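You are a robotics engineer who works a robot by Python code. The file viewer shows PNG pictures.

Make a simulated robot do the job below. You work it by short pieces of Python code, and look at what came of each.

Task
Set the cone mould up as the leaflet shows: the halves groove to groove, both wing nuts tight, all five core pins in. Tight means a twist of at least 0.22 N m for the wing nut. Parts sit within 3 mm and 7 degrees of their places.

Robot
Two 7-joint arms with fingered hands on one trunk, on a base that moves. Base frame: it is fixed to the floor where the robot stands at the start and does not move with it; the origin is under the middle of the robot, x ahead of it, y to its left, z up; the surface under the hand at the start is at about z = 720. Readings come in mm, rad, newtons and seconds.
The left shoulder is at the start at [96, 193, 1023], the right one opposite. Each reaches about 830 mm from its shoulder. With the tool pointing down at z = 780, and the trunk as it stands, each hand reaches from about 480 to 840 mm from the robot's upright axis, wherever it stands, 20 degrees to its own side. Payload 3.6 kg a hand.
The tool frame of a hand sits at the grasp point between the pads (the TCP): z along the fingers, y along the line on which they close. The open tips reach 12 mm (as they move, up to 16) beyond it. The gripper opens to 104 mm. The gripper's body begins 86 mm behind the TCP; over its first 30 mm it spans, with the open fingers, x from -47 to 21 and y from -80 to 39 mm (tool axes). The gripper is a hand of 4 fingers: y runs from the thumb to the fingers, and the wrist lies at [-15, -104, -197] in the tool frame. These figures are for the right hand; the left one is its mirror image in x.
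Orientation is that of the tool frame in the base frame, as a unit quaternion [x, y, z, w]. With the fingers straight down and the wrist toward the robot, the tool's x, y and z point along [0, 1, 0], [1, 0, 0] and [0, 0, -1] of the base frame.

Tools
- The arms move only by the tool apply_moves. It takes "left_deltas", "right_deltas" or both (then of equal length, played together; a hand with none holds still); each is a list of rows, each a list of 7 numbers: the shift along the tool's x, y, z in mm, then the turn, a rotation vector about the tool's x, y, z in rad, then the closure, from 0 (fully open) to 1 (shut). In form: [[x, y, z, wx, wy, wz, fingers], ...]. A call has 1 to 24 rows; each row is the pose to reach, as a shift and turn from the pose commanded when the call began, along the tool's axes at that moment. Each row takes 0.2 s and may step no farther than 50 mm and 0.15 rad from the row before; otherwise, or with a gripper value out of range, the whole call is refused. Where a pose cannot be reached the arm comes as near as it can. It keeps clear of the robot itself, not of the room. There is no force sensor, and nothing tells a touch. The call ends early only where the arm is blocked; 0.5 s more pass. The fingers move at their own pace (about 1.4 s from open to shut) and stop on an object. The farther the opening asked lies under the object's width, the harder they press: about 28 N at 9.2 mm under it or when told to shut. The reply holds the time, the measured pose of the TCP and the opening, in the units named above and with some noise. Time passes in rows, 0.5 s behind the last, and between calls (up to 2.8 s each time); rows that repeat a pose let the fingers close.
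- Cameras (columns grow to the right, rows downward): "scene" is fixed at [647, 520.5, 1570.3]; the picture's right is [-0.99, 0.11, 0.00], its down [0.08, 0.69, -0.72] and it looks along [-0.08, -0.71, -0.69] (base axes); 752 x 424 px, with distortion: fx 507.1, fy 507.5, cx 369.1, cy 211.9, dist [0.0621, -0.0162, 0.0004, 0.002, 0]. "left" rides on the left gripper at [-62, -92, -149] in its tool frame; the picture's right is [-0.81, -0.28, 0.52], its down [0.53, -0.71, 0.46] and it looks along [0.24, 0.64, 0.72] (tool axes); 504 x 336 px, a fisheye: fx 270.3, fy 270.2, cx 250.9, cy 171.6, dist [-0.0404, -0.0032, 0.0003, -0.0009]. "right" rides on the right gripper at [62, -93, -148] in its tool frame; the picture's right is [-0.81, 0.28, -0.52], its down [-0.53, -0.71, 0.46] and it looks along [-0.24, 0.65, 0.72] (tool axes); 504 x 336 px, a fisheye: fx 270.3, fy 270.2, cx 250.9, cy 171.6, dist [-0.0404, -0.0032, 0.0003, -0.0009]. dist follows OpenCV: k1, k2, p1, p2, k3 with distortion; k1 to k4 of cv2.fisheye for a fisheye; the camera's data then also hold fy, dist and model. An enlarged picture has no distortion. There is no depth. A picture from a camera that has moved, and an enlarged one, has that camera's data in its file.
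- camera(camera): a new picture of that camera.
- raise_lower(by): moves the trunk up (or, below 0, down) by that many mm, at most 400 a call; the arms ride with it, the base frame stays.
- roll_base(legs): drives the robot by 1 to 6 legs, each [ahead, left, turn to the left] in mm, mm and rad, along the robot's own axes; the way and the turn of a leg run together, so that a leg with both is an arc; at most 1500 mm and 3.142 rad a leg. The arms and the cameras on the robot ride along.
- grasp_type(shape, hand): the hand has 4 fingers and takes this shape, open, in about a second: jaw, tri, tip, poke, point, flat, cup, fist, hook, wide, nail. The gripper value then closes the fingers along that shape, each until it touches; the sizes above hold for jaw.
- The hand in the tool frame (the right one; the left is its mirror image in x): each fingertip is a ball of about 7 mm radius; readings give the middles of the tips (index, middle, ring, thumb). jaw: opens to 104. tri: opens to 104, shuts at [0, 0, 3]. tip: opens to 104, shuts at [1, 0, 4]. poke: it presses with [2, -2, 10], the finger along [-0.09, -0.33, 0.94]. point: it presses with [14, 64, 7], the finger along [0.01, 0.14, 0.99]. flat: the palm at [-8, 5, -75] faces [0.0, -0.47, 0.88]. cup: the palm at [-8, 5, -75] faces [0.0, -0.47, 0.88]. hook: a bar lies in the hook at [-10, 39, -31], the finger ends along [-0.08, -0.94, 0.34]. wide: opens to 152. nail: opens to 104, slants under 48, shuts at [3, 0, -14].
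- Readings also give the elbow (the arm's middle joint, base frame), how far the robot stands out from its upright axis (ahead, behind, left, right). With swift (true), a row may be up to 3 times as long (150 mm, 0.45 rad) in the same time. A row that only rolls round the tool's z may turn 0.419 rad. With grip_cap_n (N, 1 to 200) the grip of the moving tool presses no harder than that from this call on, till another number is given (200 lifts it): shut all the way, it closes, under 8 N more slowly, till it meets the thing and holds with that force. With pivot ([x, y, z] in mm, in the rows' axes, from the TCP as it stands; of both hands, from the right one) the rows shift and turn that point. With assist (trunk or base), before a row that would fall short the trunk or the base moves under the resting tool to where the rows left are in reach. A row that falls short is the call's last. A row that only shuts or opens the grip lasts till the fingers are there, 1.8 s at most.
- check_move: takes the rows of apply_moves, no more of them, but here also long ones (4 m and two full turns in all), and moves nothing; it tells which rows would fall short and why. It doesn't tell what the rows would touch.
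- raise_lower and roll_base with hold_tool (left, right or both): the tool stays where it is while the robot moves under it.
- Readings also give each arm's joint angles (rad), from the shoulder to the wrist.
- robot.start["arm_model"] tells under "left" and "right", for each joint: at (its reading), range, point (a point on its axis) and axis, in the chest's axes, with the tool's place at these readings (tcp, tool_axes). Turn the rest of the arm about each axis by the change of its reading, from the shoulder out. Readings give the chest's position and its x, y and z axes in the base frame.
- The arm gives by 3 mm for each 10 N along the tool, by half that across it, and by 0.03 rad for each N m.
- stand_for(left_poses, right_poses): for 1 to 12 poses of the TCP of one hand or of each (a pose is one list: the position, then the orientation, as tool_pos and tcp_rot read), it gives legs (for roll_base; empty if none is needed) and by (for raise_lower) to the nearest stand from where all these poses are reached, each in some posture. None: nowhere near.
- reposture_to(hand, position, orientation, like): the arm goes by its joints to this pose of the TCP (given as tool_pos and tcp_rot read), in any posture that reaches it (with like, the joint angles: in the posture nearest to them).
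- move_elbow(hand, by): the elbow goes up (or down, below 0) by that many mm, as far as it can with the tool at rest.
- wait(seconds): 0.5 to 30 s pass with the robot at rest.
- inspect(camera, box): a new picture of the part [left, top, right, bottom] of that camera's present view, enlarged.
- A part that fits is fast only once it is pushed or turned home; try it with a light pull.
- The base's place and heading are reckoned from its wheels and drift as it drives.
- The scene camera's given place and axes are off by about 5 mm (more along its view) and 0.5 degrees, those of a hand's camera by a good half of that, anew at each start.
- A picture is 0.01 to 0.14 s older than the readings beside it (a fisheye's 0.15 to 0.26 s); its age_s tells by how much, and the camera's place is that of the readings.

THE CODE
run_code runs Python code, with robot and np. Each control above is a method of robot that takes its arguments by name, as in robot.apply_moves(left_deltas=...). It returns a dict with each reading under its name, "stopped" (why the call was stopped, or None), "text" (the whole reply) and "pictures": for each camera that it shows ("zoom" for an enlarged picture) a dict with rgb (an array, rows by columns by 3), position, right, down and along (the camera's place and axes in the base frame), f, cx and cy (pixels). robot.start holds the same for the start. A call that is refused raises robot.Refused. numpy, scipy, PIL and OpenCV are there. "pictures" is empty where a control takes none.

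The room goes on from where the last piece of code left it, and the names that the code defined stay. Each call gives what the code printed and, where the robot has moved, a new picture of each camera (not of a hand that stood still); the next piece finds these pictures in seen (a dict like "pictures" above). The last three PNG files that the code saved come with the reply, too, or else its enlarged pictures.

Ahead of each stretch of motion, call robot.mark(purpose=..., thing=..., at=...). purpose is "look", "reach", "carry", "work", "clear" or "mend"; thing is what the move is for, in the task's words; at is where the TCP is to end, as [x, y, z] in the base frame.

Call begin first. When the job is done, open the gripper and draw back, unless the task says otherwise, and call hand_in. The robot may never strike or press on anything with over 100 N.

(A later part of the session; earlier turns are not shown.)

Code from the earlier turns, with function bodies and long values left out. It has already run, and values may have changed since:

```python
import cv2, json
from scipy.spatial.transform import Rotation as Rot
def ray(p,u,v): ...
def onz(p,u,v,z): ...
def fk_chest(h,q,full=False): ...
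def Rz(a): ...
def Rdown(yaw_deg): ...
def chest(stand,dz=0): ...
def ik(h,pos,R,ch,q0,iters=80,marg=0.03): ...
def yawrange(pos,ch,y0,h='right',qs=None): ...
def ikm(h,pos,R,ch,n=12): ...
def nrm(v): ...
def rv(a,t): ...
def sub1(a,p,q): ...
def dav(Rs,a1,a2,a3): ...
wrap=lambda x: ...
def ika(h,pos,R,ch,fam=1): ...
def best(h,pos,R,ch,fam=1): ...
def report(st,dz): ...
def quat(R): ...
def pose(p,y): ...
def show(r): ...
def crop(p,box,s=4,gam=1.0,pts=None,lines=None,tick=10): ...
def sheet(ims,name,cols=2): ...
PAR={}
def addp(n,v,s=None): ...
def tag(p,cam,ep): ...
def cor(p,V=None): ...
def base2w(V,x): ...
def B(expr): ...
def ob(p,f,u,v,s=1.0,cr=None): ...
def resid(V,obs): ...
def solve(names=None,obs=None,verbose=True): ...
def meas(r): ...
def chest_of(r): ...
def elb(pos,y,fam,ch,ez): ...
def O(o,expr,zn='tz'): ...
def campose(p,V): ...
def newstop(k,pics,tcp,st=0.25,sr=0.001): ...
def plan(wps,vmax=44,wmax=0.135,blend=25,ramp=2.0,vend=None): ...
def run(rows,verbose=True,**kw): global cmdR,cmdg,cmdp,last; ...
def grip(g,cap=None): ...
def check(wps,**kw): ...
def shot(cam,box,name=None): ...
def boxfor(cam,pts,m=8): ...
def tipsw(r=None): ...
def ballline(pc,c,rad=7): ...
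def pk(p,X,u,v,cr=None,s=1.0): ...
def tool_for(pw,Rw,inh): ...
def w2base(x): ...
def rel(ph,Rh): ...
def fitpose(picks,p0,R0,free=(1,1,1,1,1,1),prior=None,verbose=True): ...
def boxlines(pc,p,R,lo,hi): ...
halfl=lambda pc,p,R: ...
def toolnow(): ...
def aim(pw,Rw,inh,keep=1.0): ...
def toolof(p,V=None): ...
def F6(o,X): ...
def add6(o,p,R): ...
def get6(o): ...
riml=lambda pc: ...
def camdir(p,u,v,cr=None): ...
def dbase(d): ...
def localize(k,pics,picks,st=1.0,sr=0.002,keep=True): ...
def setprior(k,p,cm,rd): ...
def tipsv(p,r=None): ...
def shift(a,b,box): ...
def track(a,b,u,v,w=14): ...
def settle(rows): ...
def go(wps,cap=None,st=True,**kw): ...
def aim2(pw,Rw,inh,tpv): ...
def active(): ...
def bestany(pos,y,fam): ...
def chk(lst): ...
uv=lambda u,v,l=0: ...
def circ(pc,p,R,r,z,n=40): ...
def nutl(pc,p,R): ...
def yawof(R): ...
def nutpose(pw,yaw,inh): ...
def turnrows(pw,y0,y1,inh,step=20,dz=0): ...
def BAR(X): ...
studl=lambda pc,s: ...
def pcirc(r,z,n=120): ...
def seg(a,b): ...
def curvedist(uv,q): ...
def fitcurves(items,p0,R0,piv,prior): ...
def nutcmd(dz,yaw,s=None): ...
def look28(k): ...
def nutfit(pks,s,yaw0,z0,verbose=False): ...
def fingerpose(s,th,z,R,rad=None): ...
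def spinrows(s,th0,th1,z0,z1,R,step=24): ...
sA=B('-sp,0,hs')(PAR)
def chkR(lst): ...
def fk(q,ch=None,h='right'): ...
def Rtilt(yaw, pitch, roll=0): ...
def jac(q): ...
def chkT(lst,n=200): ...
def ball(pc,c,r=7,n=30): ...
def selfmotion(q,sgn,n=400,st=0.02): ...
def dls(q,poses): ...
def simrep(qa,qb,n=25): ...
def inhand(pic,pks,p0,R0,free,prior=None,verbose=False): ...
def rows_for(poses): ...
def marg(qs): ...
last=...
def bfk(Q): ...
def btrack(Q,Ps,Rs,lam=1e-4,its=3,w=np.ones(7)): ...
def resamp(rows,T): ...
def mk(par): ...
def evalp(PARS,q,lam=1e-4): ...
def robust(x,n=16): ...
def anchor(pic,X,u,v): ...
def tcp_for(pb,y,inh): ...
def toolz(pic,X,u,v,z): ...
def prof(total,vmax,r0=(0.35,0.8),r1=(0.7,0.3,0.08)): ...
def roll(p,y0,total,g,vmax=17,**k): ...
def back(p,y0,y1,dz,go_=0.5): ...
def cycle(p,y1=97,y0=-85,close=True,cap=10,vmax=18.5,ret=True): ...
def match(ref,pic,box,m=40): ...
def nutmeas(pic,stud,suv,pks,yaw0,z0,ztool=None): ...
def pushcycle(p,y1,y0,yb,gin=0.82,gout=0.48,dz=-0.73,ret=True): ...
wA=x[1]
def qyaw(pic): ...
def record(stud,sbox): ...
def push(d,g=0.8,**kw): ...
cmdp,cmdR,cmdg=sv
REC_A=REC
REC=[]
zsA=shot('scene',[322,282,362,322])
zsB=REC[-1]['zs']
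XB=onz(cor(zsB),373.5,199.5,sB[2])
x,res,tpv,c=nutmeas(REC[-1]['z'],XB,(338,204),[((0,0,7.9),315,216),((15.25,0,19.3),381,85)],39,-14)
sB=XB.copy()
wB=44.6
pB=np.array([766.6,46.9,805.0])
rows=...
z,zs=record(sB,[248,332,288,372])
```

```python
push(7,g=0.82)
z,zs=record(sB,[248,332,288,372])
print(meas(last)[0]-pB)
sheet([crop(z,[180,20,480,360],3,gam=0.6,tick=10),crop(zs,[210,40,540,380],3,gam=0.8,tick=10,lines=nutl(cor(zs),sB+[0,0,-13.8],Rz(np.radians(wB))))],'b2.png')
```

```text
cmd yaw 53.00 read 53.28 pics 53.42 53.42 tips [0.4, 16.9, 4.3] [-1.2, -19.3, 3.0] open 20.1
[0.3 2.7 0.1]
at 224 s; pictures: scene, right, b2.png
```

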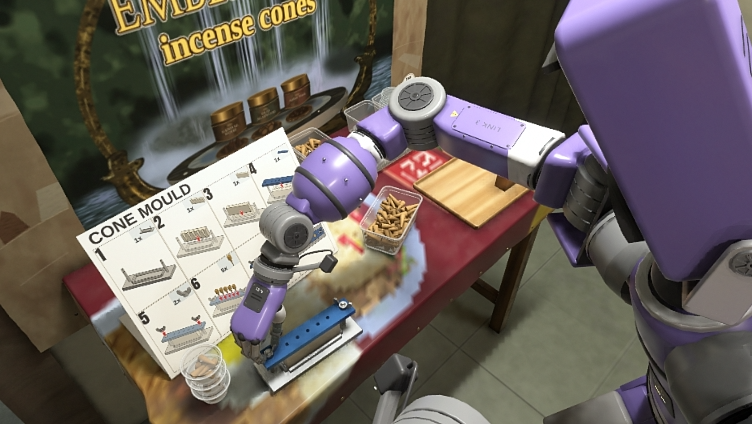

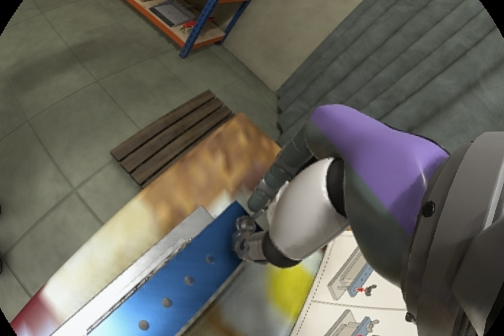

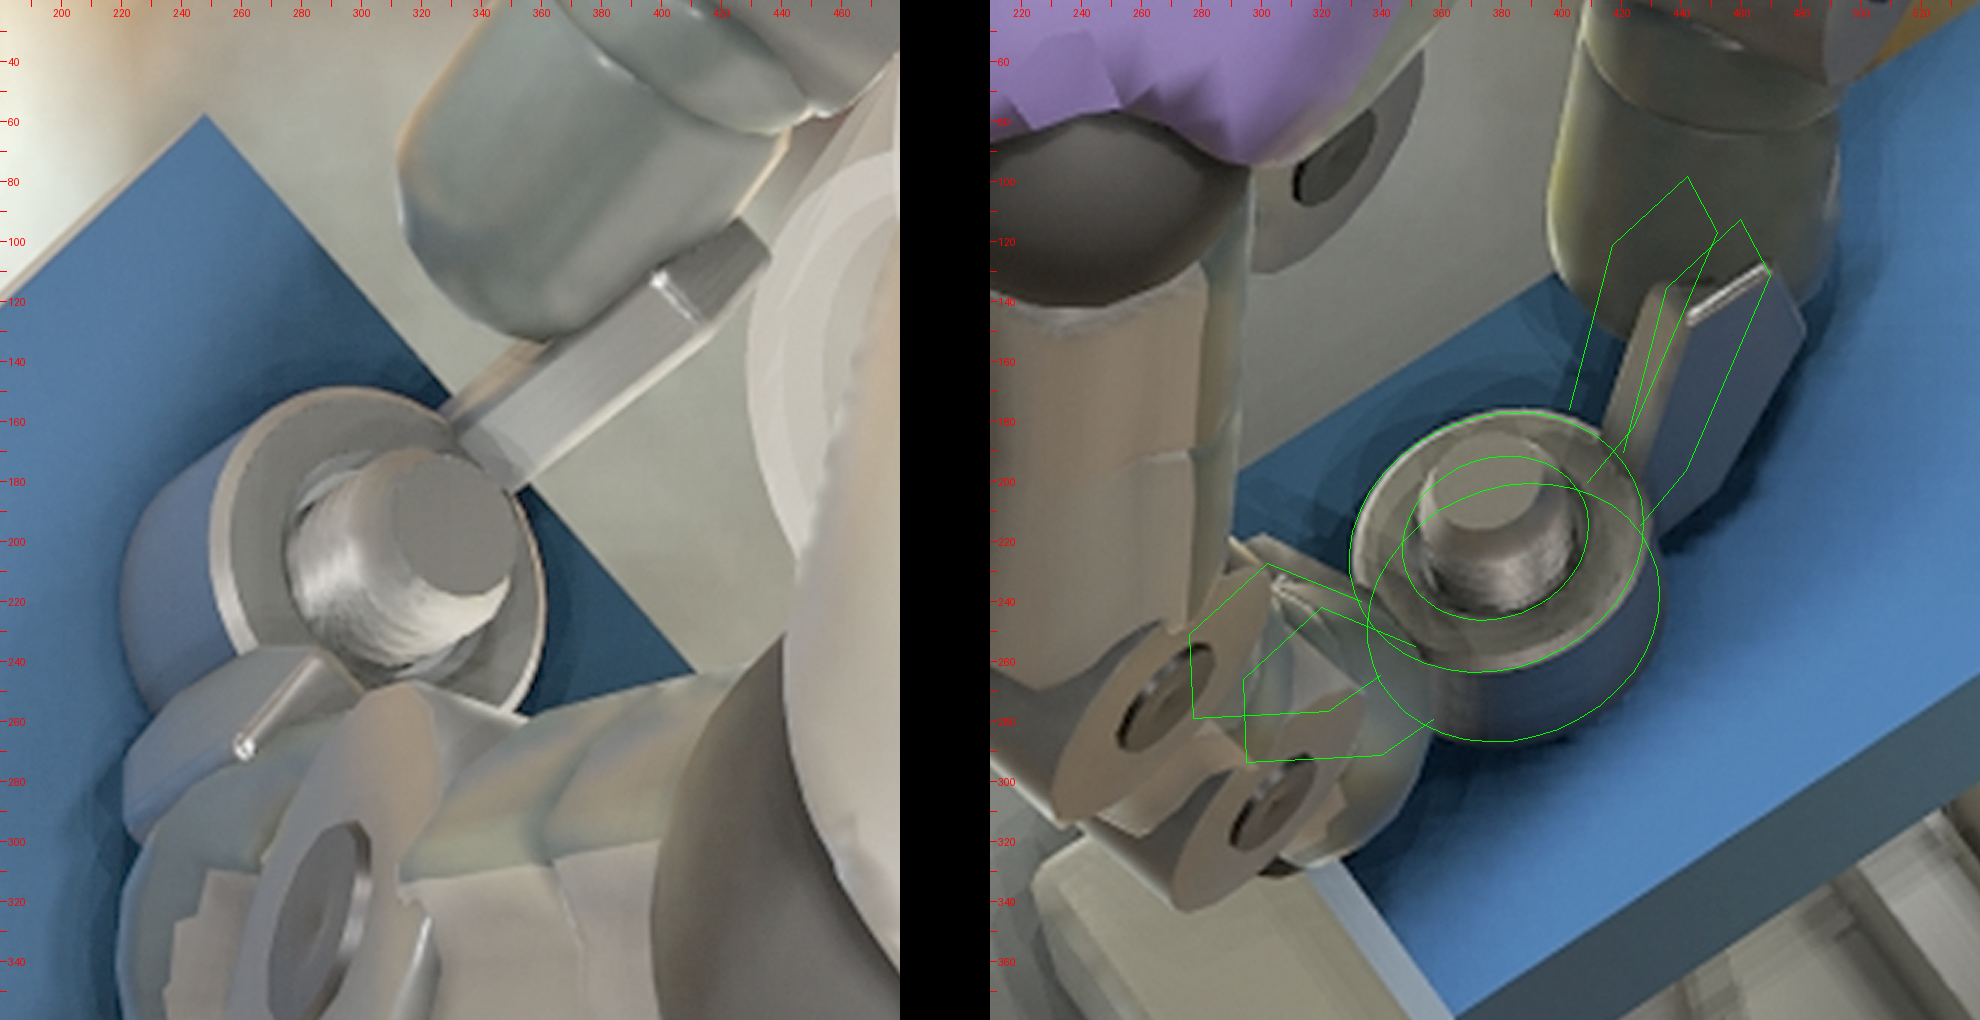

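```python
push(15,g=0.82)
z,zs=record(sB,[248,332,288,372])
print(meas(last)[0]-pB)
sheet([crop(z,[180,20,480,360],3,gam=0.6,tick=10),crop(zs,[210,40,540,380],3,gam=0.8,tick=10,lines=nutl(cor(zs),sB+[0,0,-13.8],Rz(np.radians(22))))],'b2.png')
```

```text
cmd yaw 38.00 read 38.30 pics 38.27 38.27 tips [0.4, 16.9, 4.3] [-1.4, -16.9, 3.2] open 20.4
[-1.3  0.5 -0.3]
at 225 s; pictures: scene, right, b2.png
```

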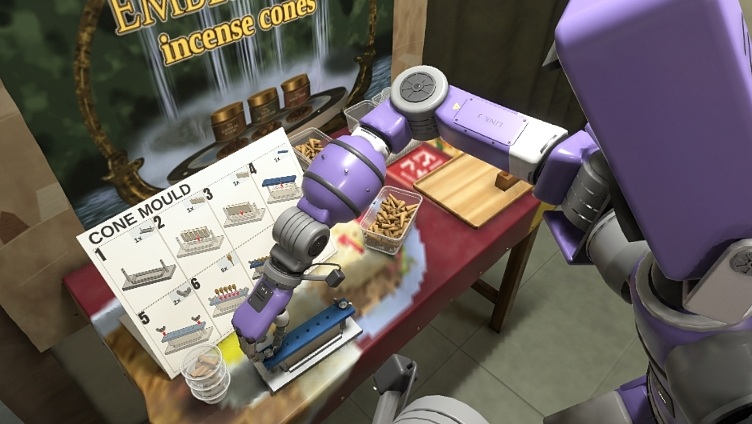

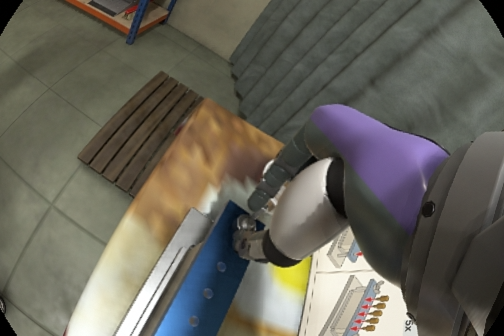

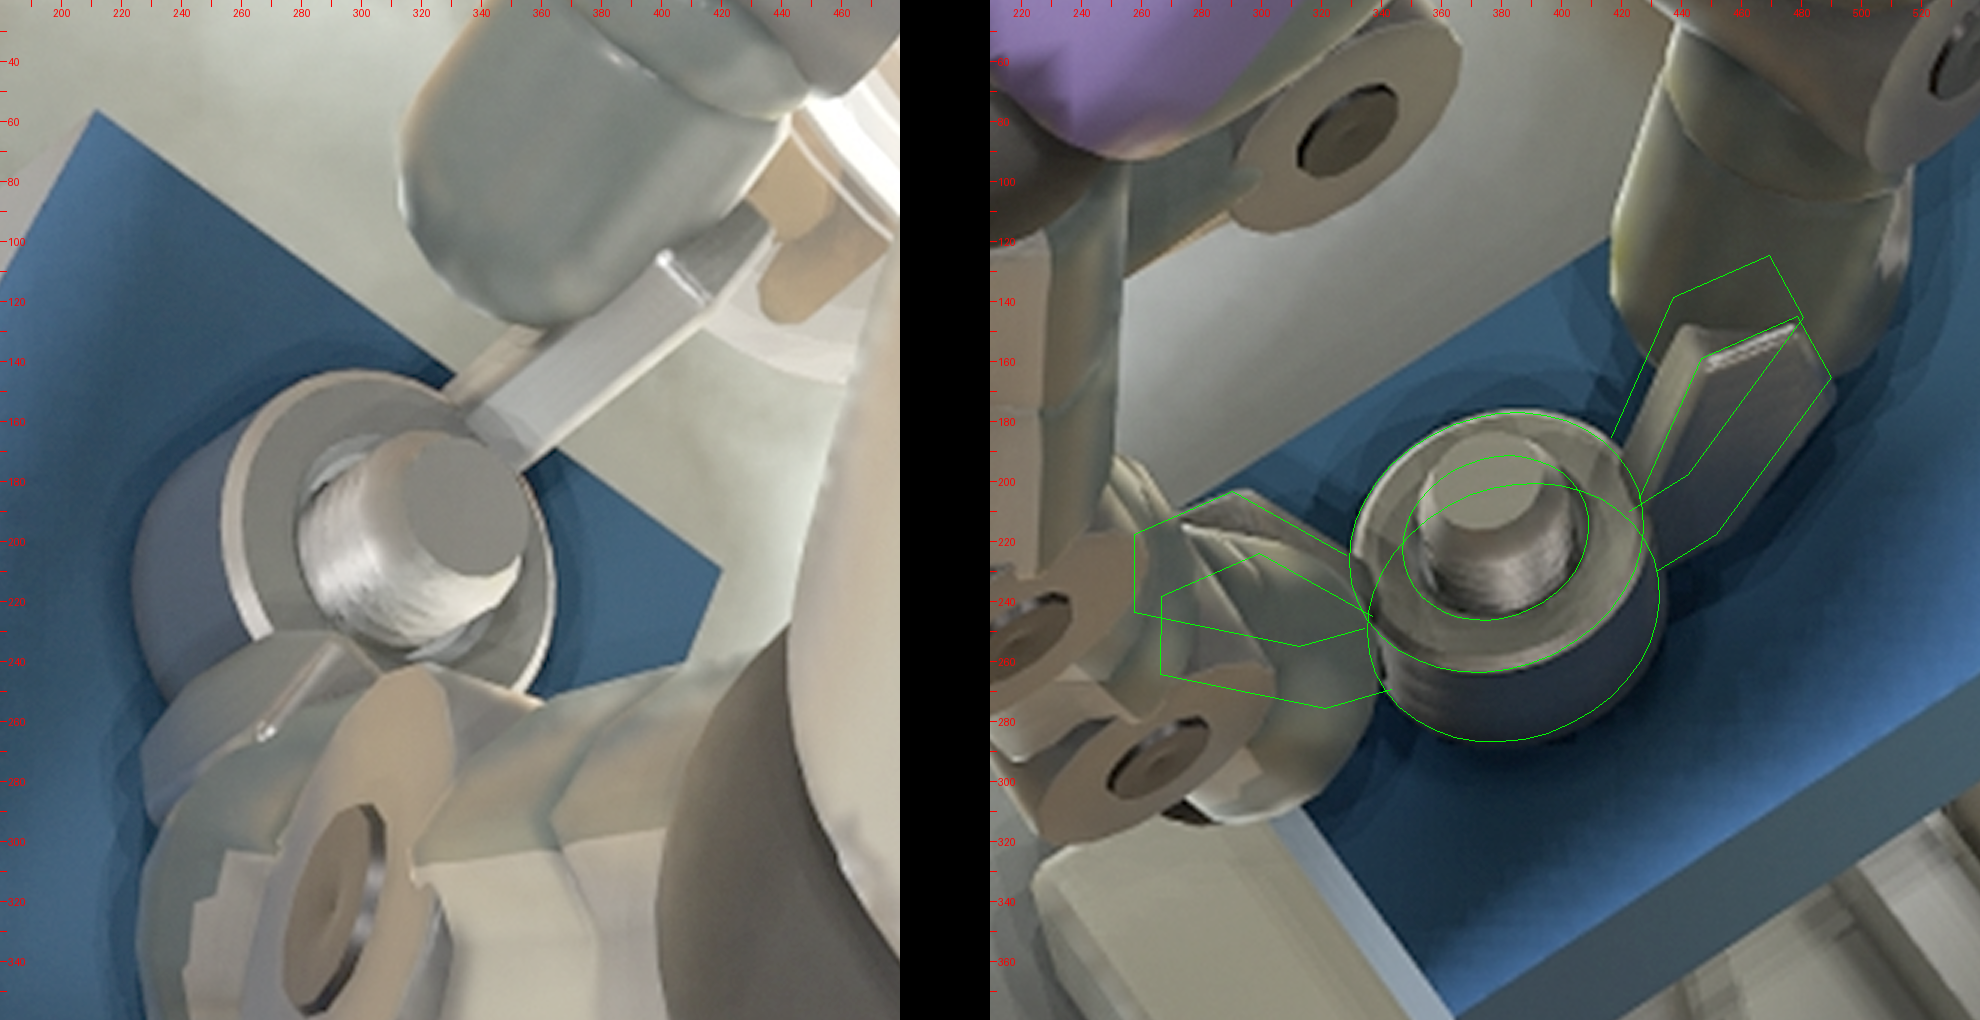

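```python
def report():
    z,zs=record(sB,[248,332,288,372]);p_,M=meas(last);e1=cmdR.T@(p_-cmdp);e2=cmdR.T@(toolof(z,PAR)[0]-cmdp);print('   pos err in tool',e1,e2)
    return z,zs
push(25,g=0.82)
z,zs=report()
sheet([crop(z,[180,20,480,360],3,gam=0.6,tick=10),crop(zs,[210,40,540,380],3,gam=0.8,tick=10,lines=nutl(cor(zs),sB+[0,0,-13.8],Rz(np.radians(0))))],'b2.png')
```

```text
cmd yaw 13.00 read 13.65 pics 13.73 13.73 tips [0.4, 16.9, 4.3] [-0.9, -17.7, 2.6] open 17.8
   pos err in tool [1.94 0.04 0.  ] [-0.24  0.9  -0.29]
at 227 s; pictures: scene, right, b2.png
```

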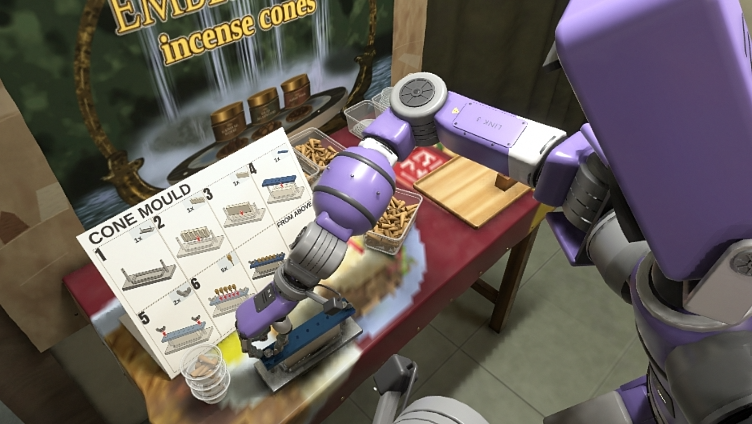

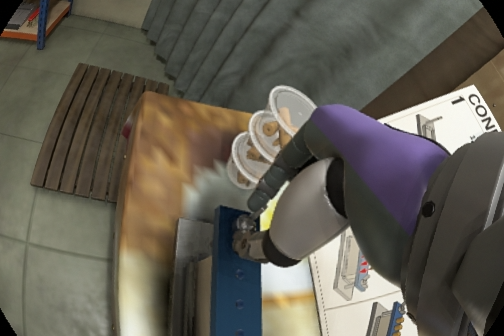

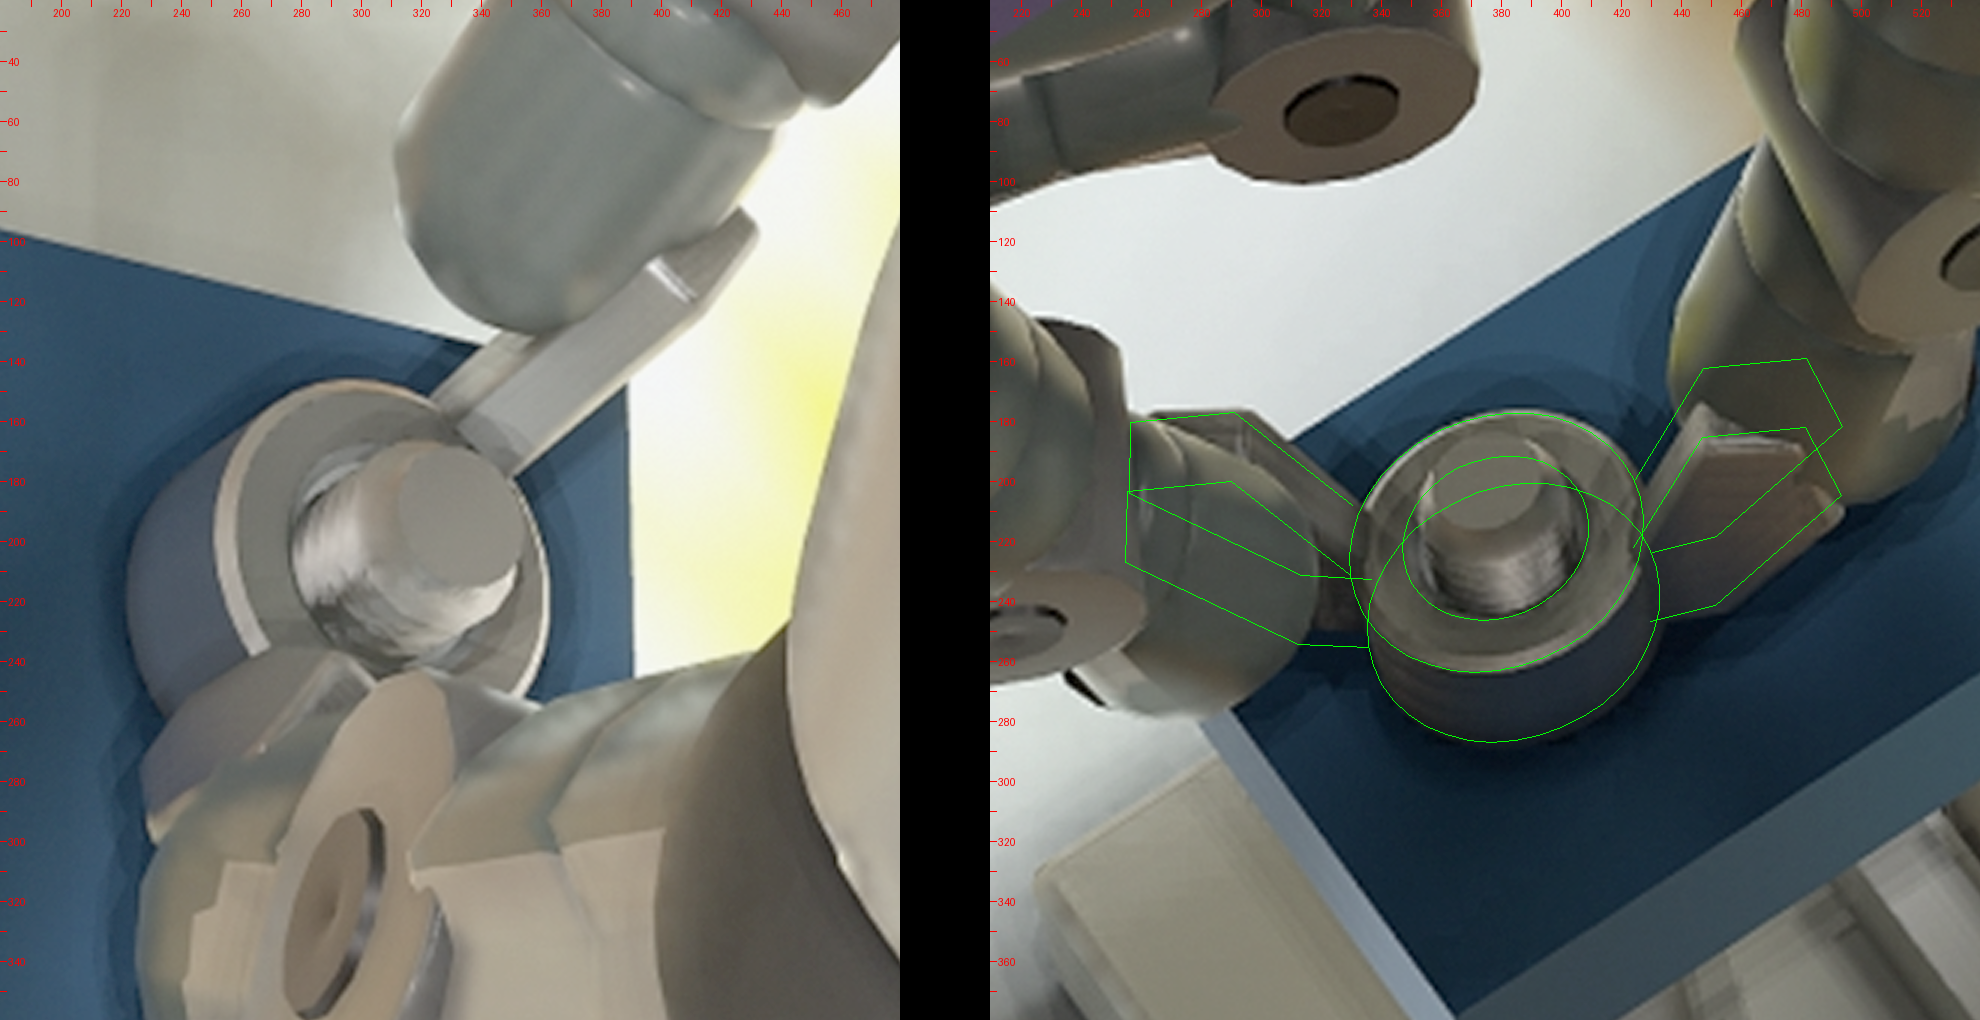

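```python
zs=shot('scene',[248,332,288,372]);zm=shot('scene',[250,290,365,385]);cs=cor(zs)
def tipsat(rec,stud,suv):
    tpv,tR=toolz(rec['z'],stud,*suv,805.3);return np.array(rec['r']['right_fingertips'])@tR.T+tpv,tpv
tv,tpv=tipsat(REC[-1],sB,(332.5,191.5));print(tv-sB,tpv-sB)
im1=crop(zs,[230,60,550,300],3,gam=0.6,tick=10,lines=[ball(cs,tv[0]),ball(cs,tv[3])]+nutl(cs,sB+[0,0,-13.8],Rz(np.radians(-3)))[3:])
tvA,tpvA=tipsat(REC_A[-1],sA,(334,204));print(tvA-sA,tpvA-sA);ca_=cor(REC_A[-1]['zs'])
im2=crop(REC_A[-1]['zs'],[230,80,550,320],3,gam=0.6,tick=10,lines=[ball(ca_,tvA[0]),ball(ca_,tvA[3])]+nutl(ca_,sA+[0,0,-13.8],Rz(np.radians(-27)))[3:])
sheet([im1,im2],'b1.png')
crop(zm,[100,0,650,421],2,gam=0.7,tick=0).save('b2.png')
```

```text
[[ 15.38   4.85   0.84]
 [ -1.79  -8.62  51.93]
 [ -1.92 -25.54  60.21]
 [-17.93  -4.63   2.36]] [-0.96  0.44  5.05]
[[ 17.87  -3.01   0.36]
 [ -6.35  -6.5   53.15]
 [-13.47 -20.54  61.51]
 [-18.97   0.3    3.19]] [0.97 1.06 5.05]
at 227 s; pictures: b1.png, b2.png
```

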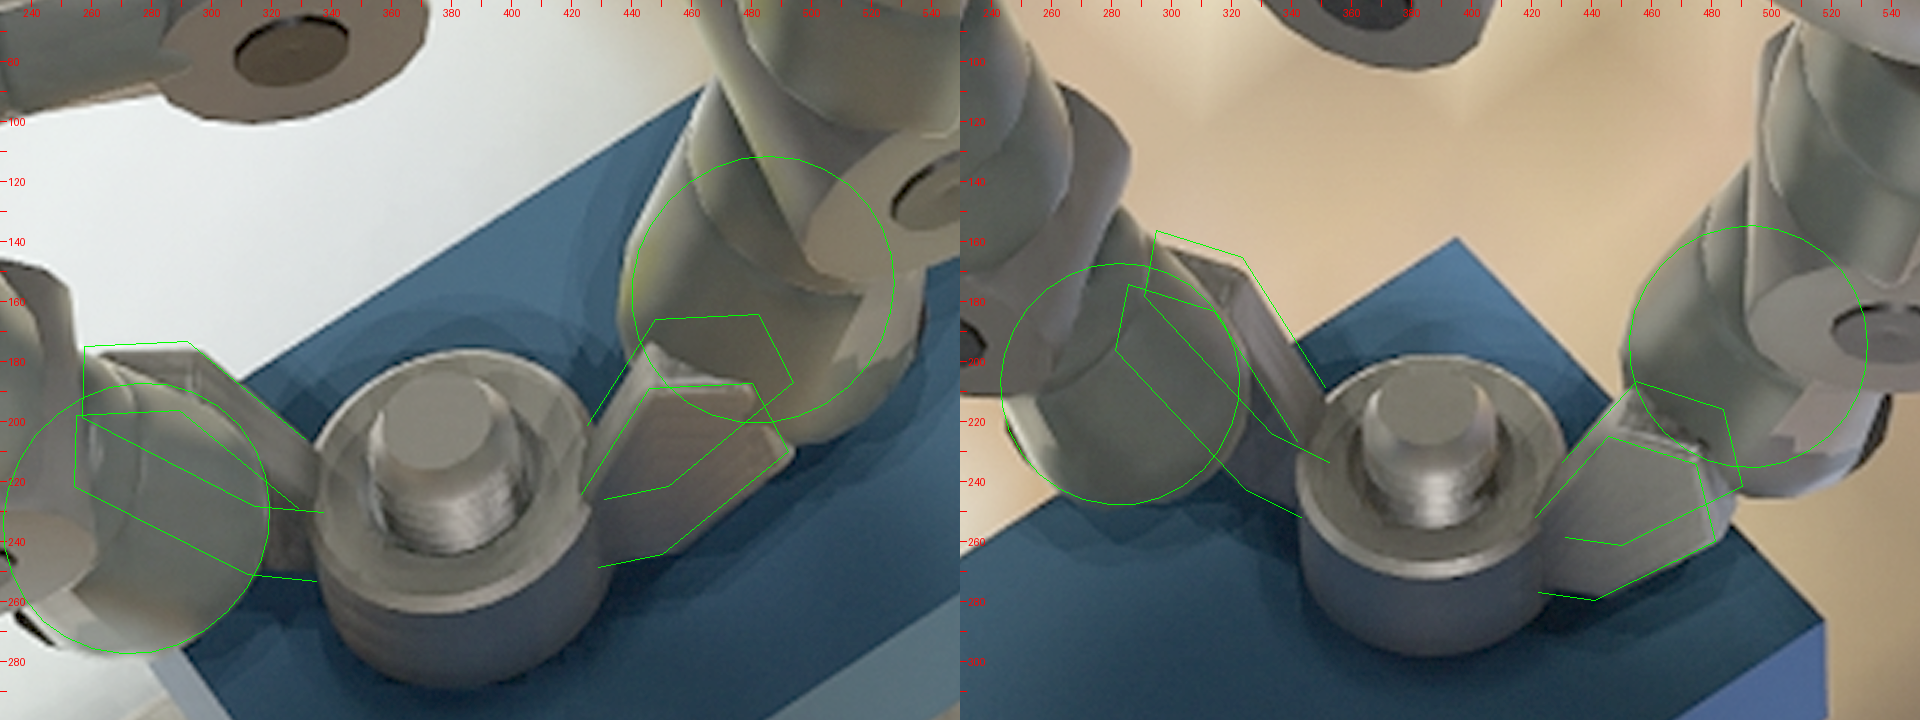

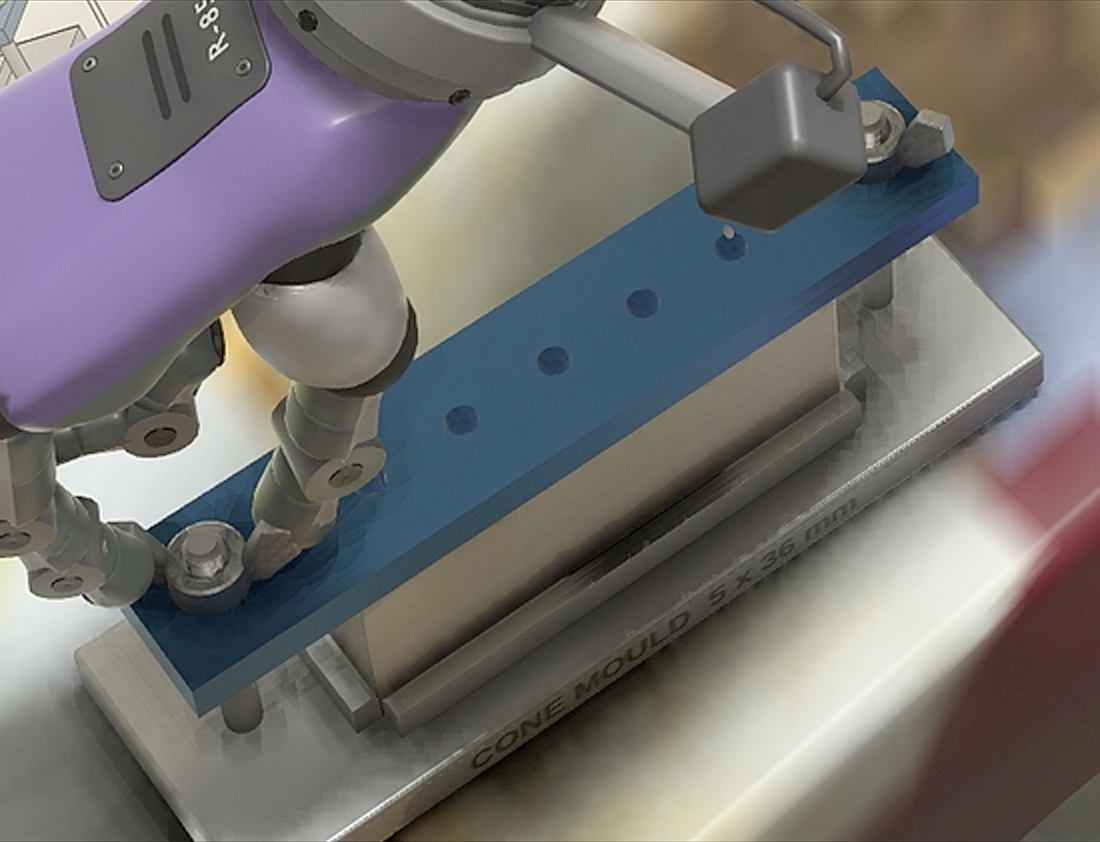

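```python
def fullshots():
    return [tag(robot.camera(camera='right')['pictures']['right'],'right',1) for k in range(2)]+[shot('right',[20,10,300,290]),shot('right',[198,190,278,270])]
S0=fullshots();r0=last
r=run([(cmdp,cmdR,0.52)],verbose=False)
S1=fullshots()
for r_ in (r0,r): print('yaw %.2f'%yawof(meas(r_)[1]),meas(r_)[0]-cmdp,r_['right_joint angles'],r_['right_fingertips'][0],r_['right_fingertips'][3])
print([round(qyaw(s),2) for s in S0],[round(qyaw(s),2) for s in S1])
sheet([crop(S0[2],[0,0,504,504],1,tick=20),crop(S1[2],[0,0,504,504],1,tick=20),crop(S0[3],[0,0,504,504],1,tick=20),crop(S1[3],[0,0,504,504],1,tick=20)],'b1.png')
```

```text
yaw 13.65 [-0.4  1.9  0. ] [2.166, 0.929, -2.011, 1.817, 0.897, -0.726, 1.031] [0.4, 16.9, 4.3] [-0.9, -17.7, 2.6]
yaw 13.07 [ 0.3 -0.2  0.9] [2.166, 0.929, -2.009, 1.819, 0.892, -0.737, 1.044] [-0.3, 32.3, 3.9] [0.0, -32.8, 3.0]
[np.float64(13.73), np.float64(13.73), np.float64(13.73), np.float64(13.73)] [np.float64(13.11), np.float64(13.11), np.float64(13.11), np.float64(13.11)]
at 228 s; pictures: scene, right, b1.png
```

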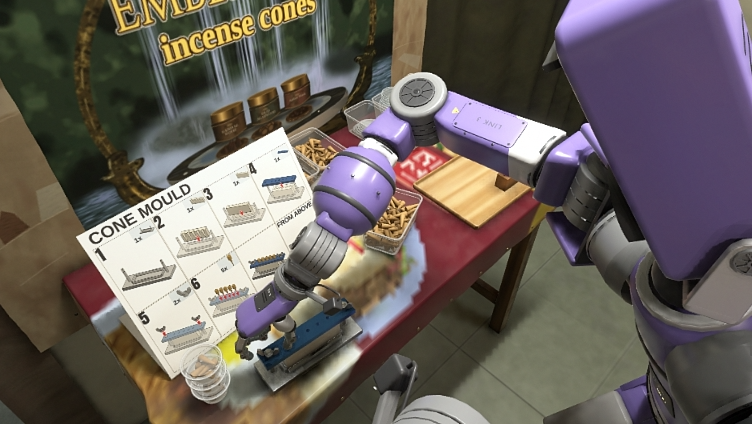

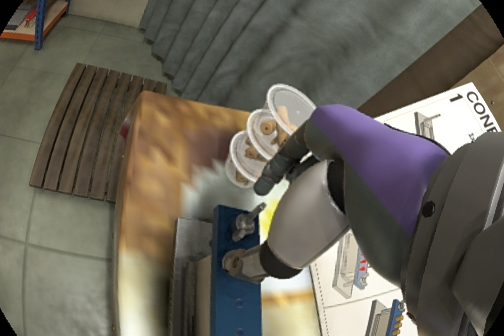

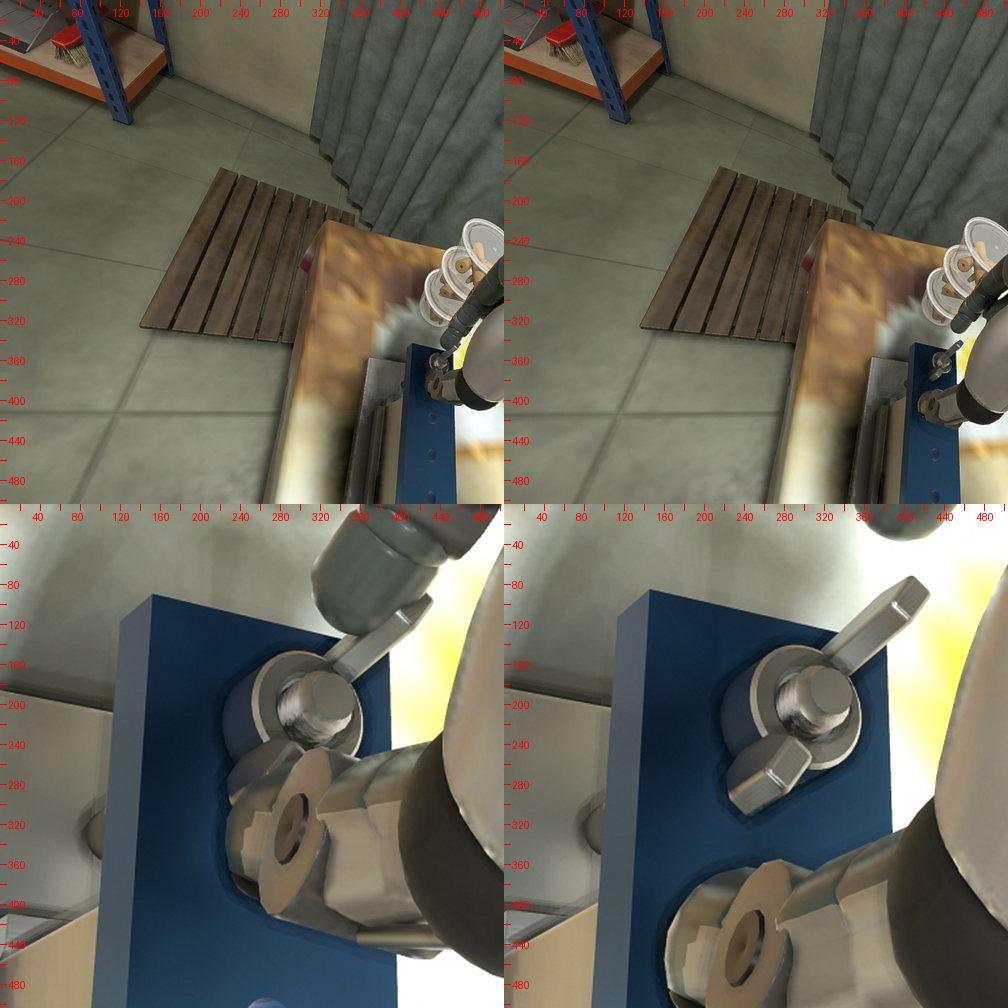

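```python
def springback(S0,S1,mask):
    a,b=S0[2],S1[2];ga,gb=[cv2.cvtColor(x['rgb'],cv2.COLOR_RGB2GRAY) for x in (a,b)]
    P=cv2.goodFeaturesToTrack(ga,300,0.01,6,mask=mask);Q,st,_=cv2.calcOpticalFlowPyrLK(ga,gb,P,None,winSize=(21,21),maxLevel=2)
    P,Q=P[st[:,0]==1,0],Q[st[:,0]==1,0]
    def dirs(p,X):
        d=np.array([ray(p,u,v)[1] for u,v in X]);d/=np.linalg.norm(d,axis=1)[:,None];return d@toolof(p)[1]
    da,db=dirs(a,P),dirs(b,Q);k=np.ones(len(P),bool)
    for it in range(4):
        R=Rot.align_vectors(da[k],db[k])[0];e=np.linalg.norm(R.apply(db)-da,axis=1);k=e<max(2.5*np.median(e),2e-4)
    print('features',k.sum(),'rms %.5f'%np.sqrt((e[k]**2).mean()),'turn in tool axes',np.round(R.as_rotvec(),4).tolist())
    return R
mk_=np.zeros((504,504),np.uint8);mk_[:,:265]=255;mk_[:200,:]=255
Rsb=springback(S0,S1,mk_)
print(match(S0[3],S1[3],(310,168,356,218)),match(S0[3],S1[3],(125,80,185,135)))
dq=np.array(r['right_joint angles'])-np.array(r0['right_joint angles']);J=jac(np.array(r0['right_joint angles']));dx=J@dq;print('by joints',cmdR.T@dx[:3],np.round(cmdR.T@dx[3:],4).tolist())
for T,F in ((1,0),(0,10)): print(T,F,np.round(J.T@np.r_[cmdR[:,0]*F/1000,0,0,T],2).tolist())
```

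```text
features 161 rms 0.00028 turn in tool axes [0.0001, -0.0009, 0.0119]
(-6, -6, 0.94) (-7, -5, 1.0)
by joints [-1.03 -0.14 -0.43] [0.0013, -0.0018, 0.0122]
1 0 [0.0, -1.0, 0.03, 0.92, -0.39, 0.52, -0.8]
0 10 [-0.68, -4.68, 1.41, 4.11, 1.0, 1.9, 0.35]
at 228 s; pictures: none, as the robot has not moved
```

```python
zk=shot('scene',[488,143,548,196]);ck=cor(zk)
print({k:round(v,2) for k,v in PAR.items() if k[0]=='k' and '_' not in k})
kc=np.array([152.6,-445.5,725.]);kd=np.array([np.cos(np.radians(36.07)),np.sin(np.radians(36.07)),0])
PINS=[kc+kd*27.41*i+[0,0,55.7] for i in (2,1,0,-1,-2)]
L=[]
for P_ in PINS: L+=[circ(ck,P_,np.eye(3),6.75,0),circ(ck,P_,np.eye(3),6.75,-16.5)]
crop(zk,[120,0,640,421],3,gam=0.7,tick=10,lines=L).save('b1.png')
zl=shot('scene',[200,250,300,325]);crop(zl,[80,0,670,421],2,gam=1.2,tick=0).save('b2.png')
```

```text
{'kx': 152.63, 'ky': -445.46, 'kyaw': 0.63, 'kl': 67.74, 'kw': 15.81, 'kh': 39.22, 'kp': 27.41}
at 228 s; pictures: b1.png, b2.png
```

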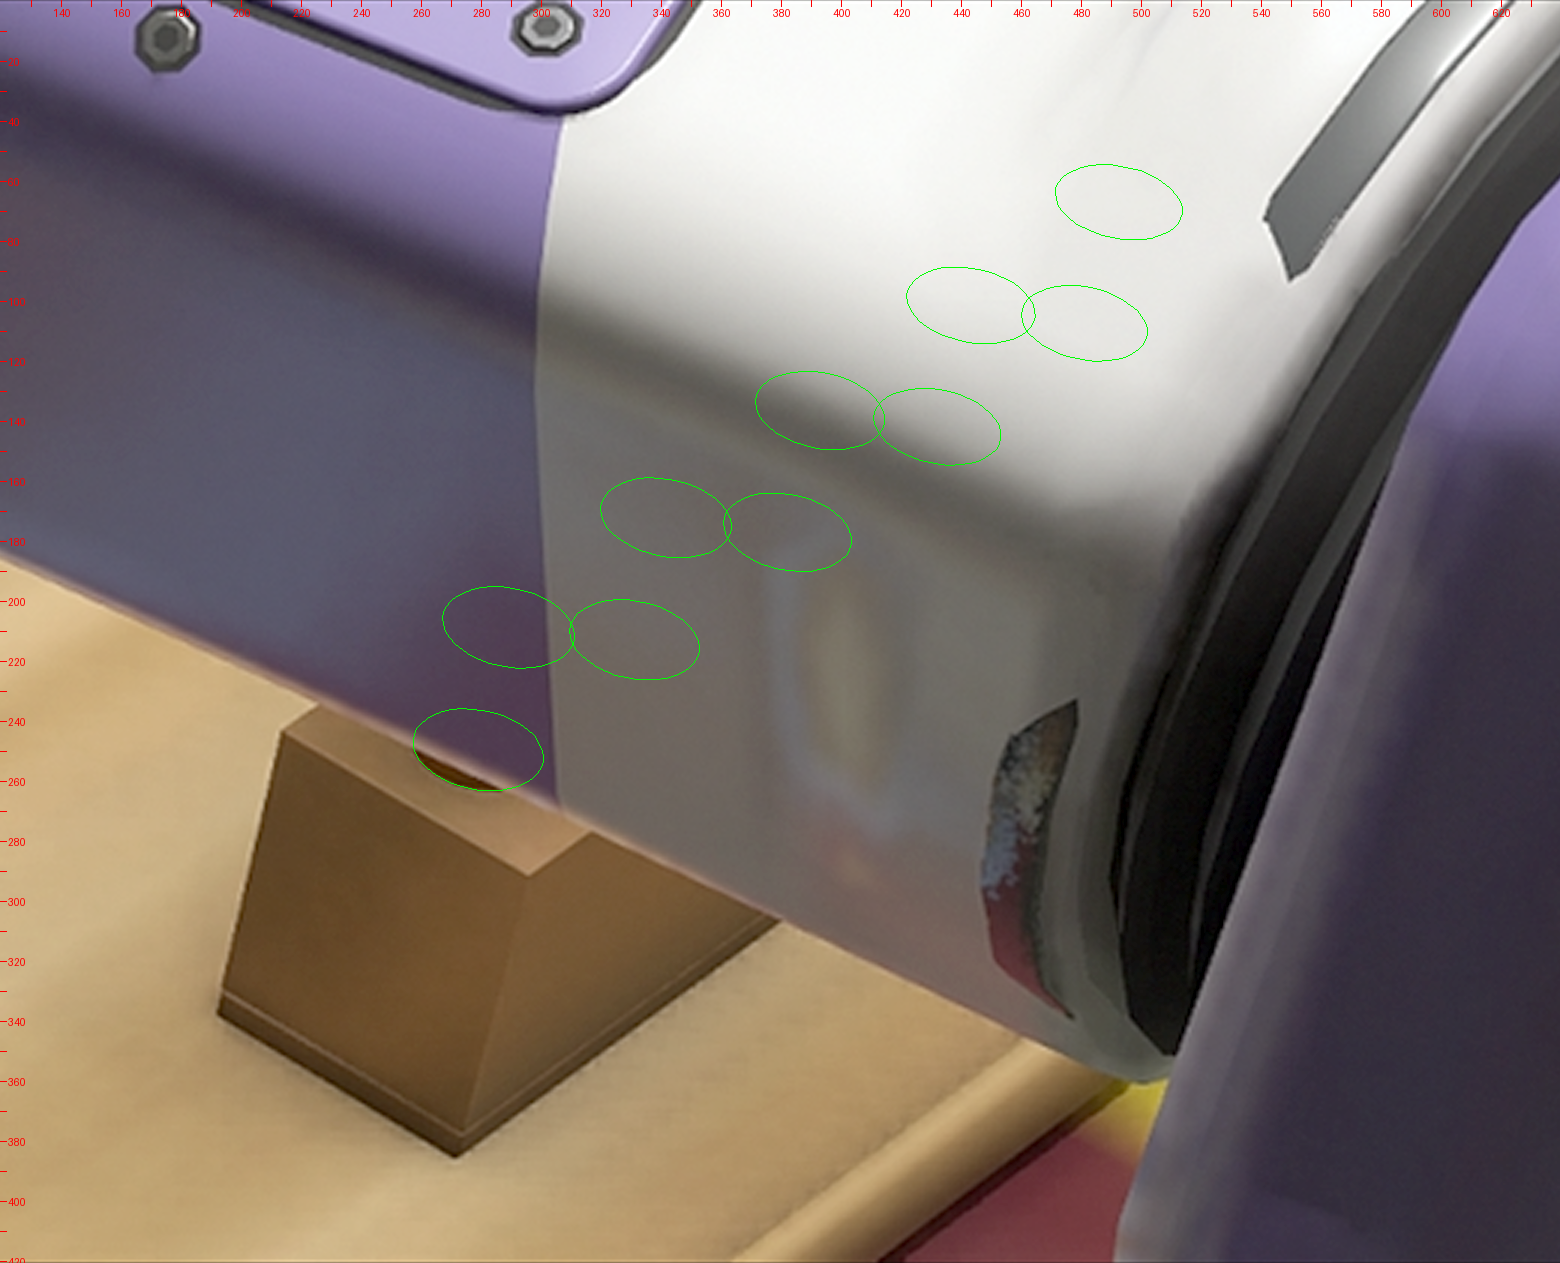

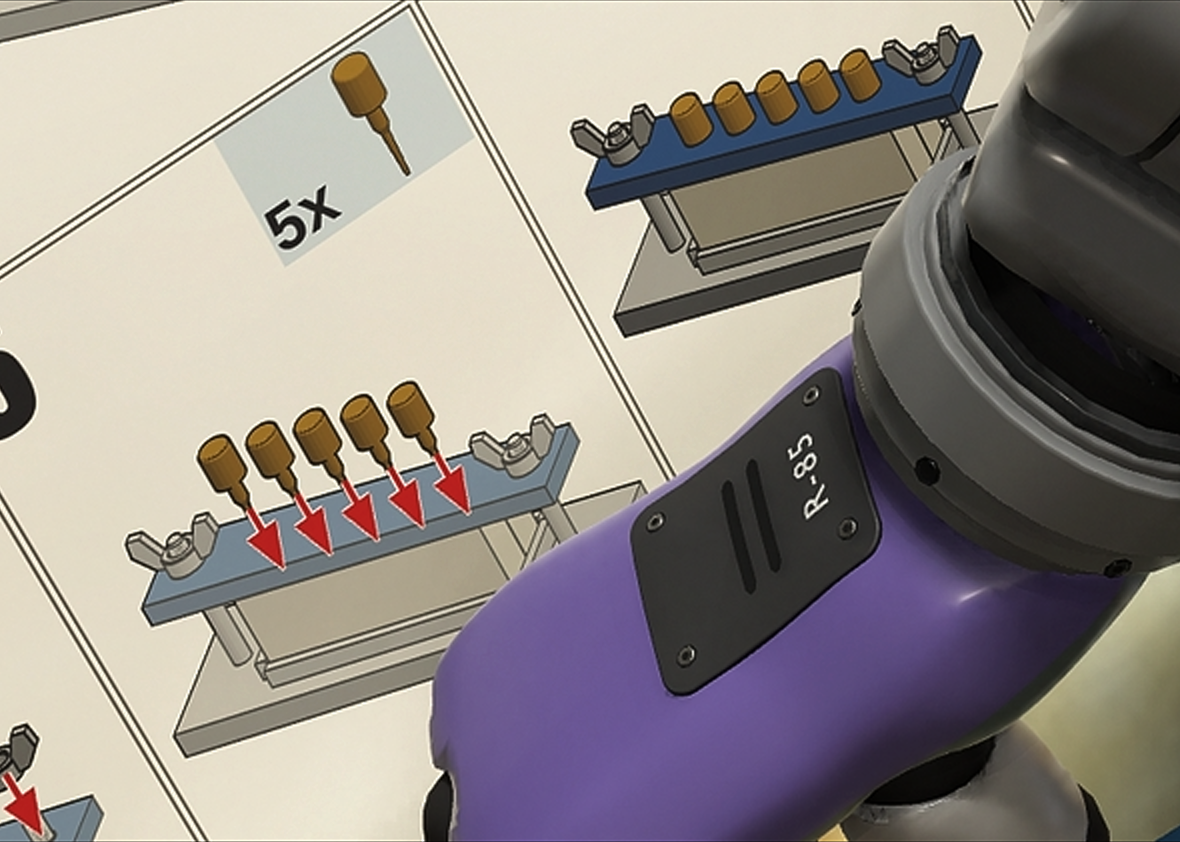

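```python
sA=onz(cor(zsA),385.5,215,sA[2]);print(sA)
pA=np.r_[sA[:2]+[0,-0.2],805.0]
robot.mark(purpose='reach',thing='first wing nut',at=[632,-39,805])
r=go([(cmdp+[0,0,12],14,0.56),(cmdp+[-3,-2,28],16,0.62),(pA+[3,2,28],20,0.7),(pA,20,0.74)],vmax=40,blend=12,st=False)
robot.mark(purpose='work',thing='first wing nut',at=[632,-39,805])
rows=[(pA,Rdown(18),0.8)]+[(pA,Rdown(y),0.8) for y in (11,3,-4,-10,-14,-15.85,-16)]
r=run(rows,verbose=False,grip_cap_n=30)
z,zs=record(sA,[322,282,362,322]);print(cmdR.T@(meas(last)[0]-cmdp))
sheet([crop(z,[180,20,480,360],3,gam=0.6,tick=10),crop(zs,[210,40,540,380],3,gam=0.8,tick=10,lines=nutl(cor(zs),sA+[0,0,-13.8],Rz(np.radians(-26))))],'b2.png')
```

```text
[631.8  -39.2  800.25]
t 230.4 pos [631.3 -40.1 806.3] err [-0.5 -0.7  1.3] rot err [0.0016, -0.0011, 0.0019] open 28.2 g 0.74
  tips [[-0.7, 20.3, 3.7], [-8.6, -2.7, -46.9], [-25.0, -6.5, -55.1], [-0.5, -21.8, 2.6]] q [2.271, 1.487, -2.152, 2.21, 0.897, -0.656, 0.679] elbow [324.4, -261.7, 1109.9] chest z 1128.9
cmd yaw -16.00 read -15.53 pics -15.31 -15.31 tips [1.4, 12.4, 2.9] [-7.4, -16.0, 1.9] open 17.7
[ 3.3  -0.11 -0.5 ]
at 232 s; pictures: scene, right, b2.png
```

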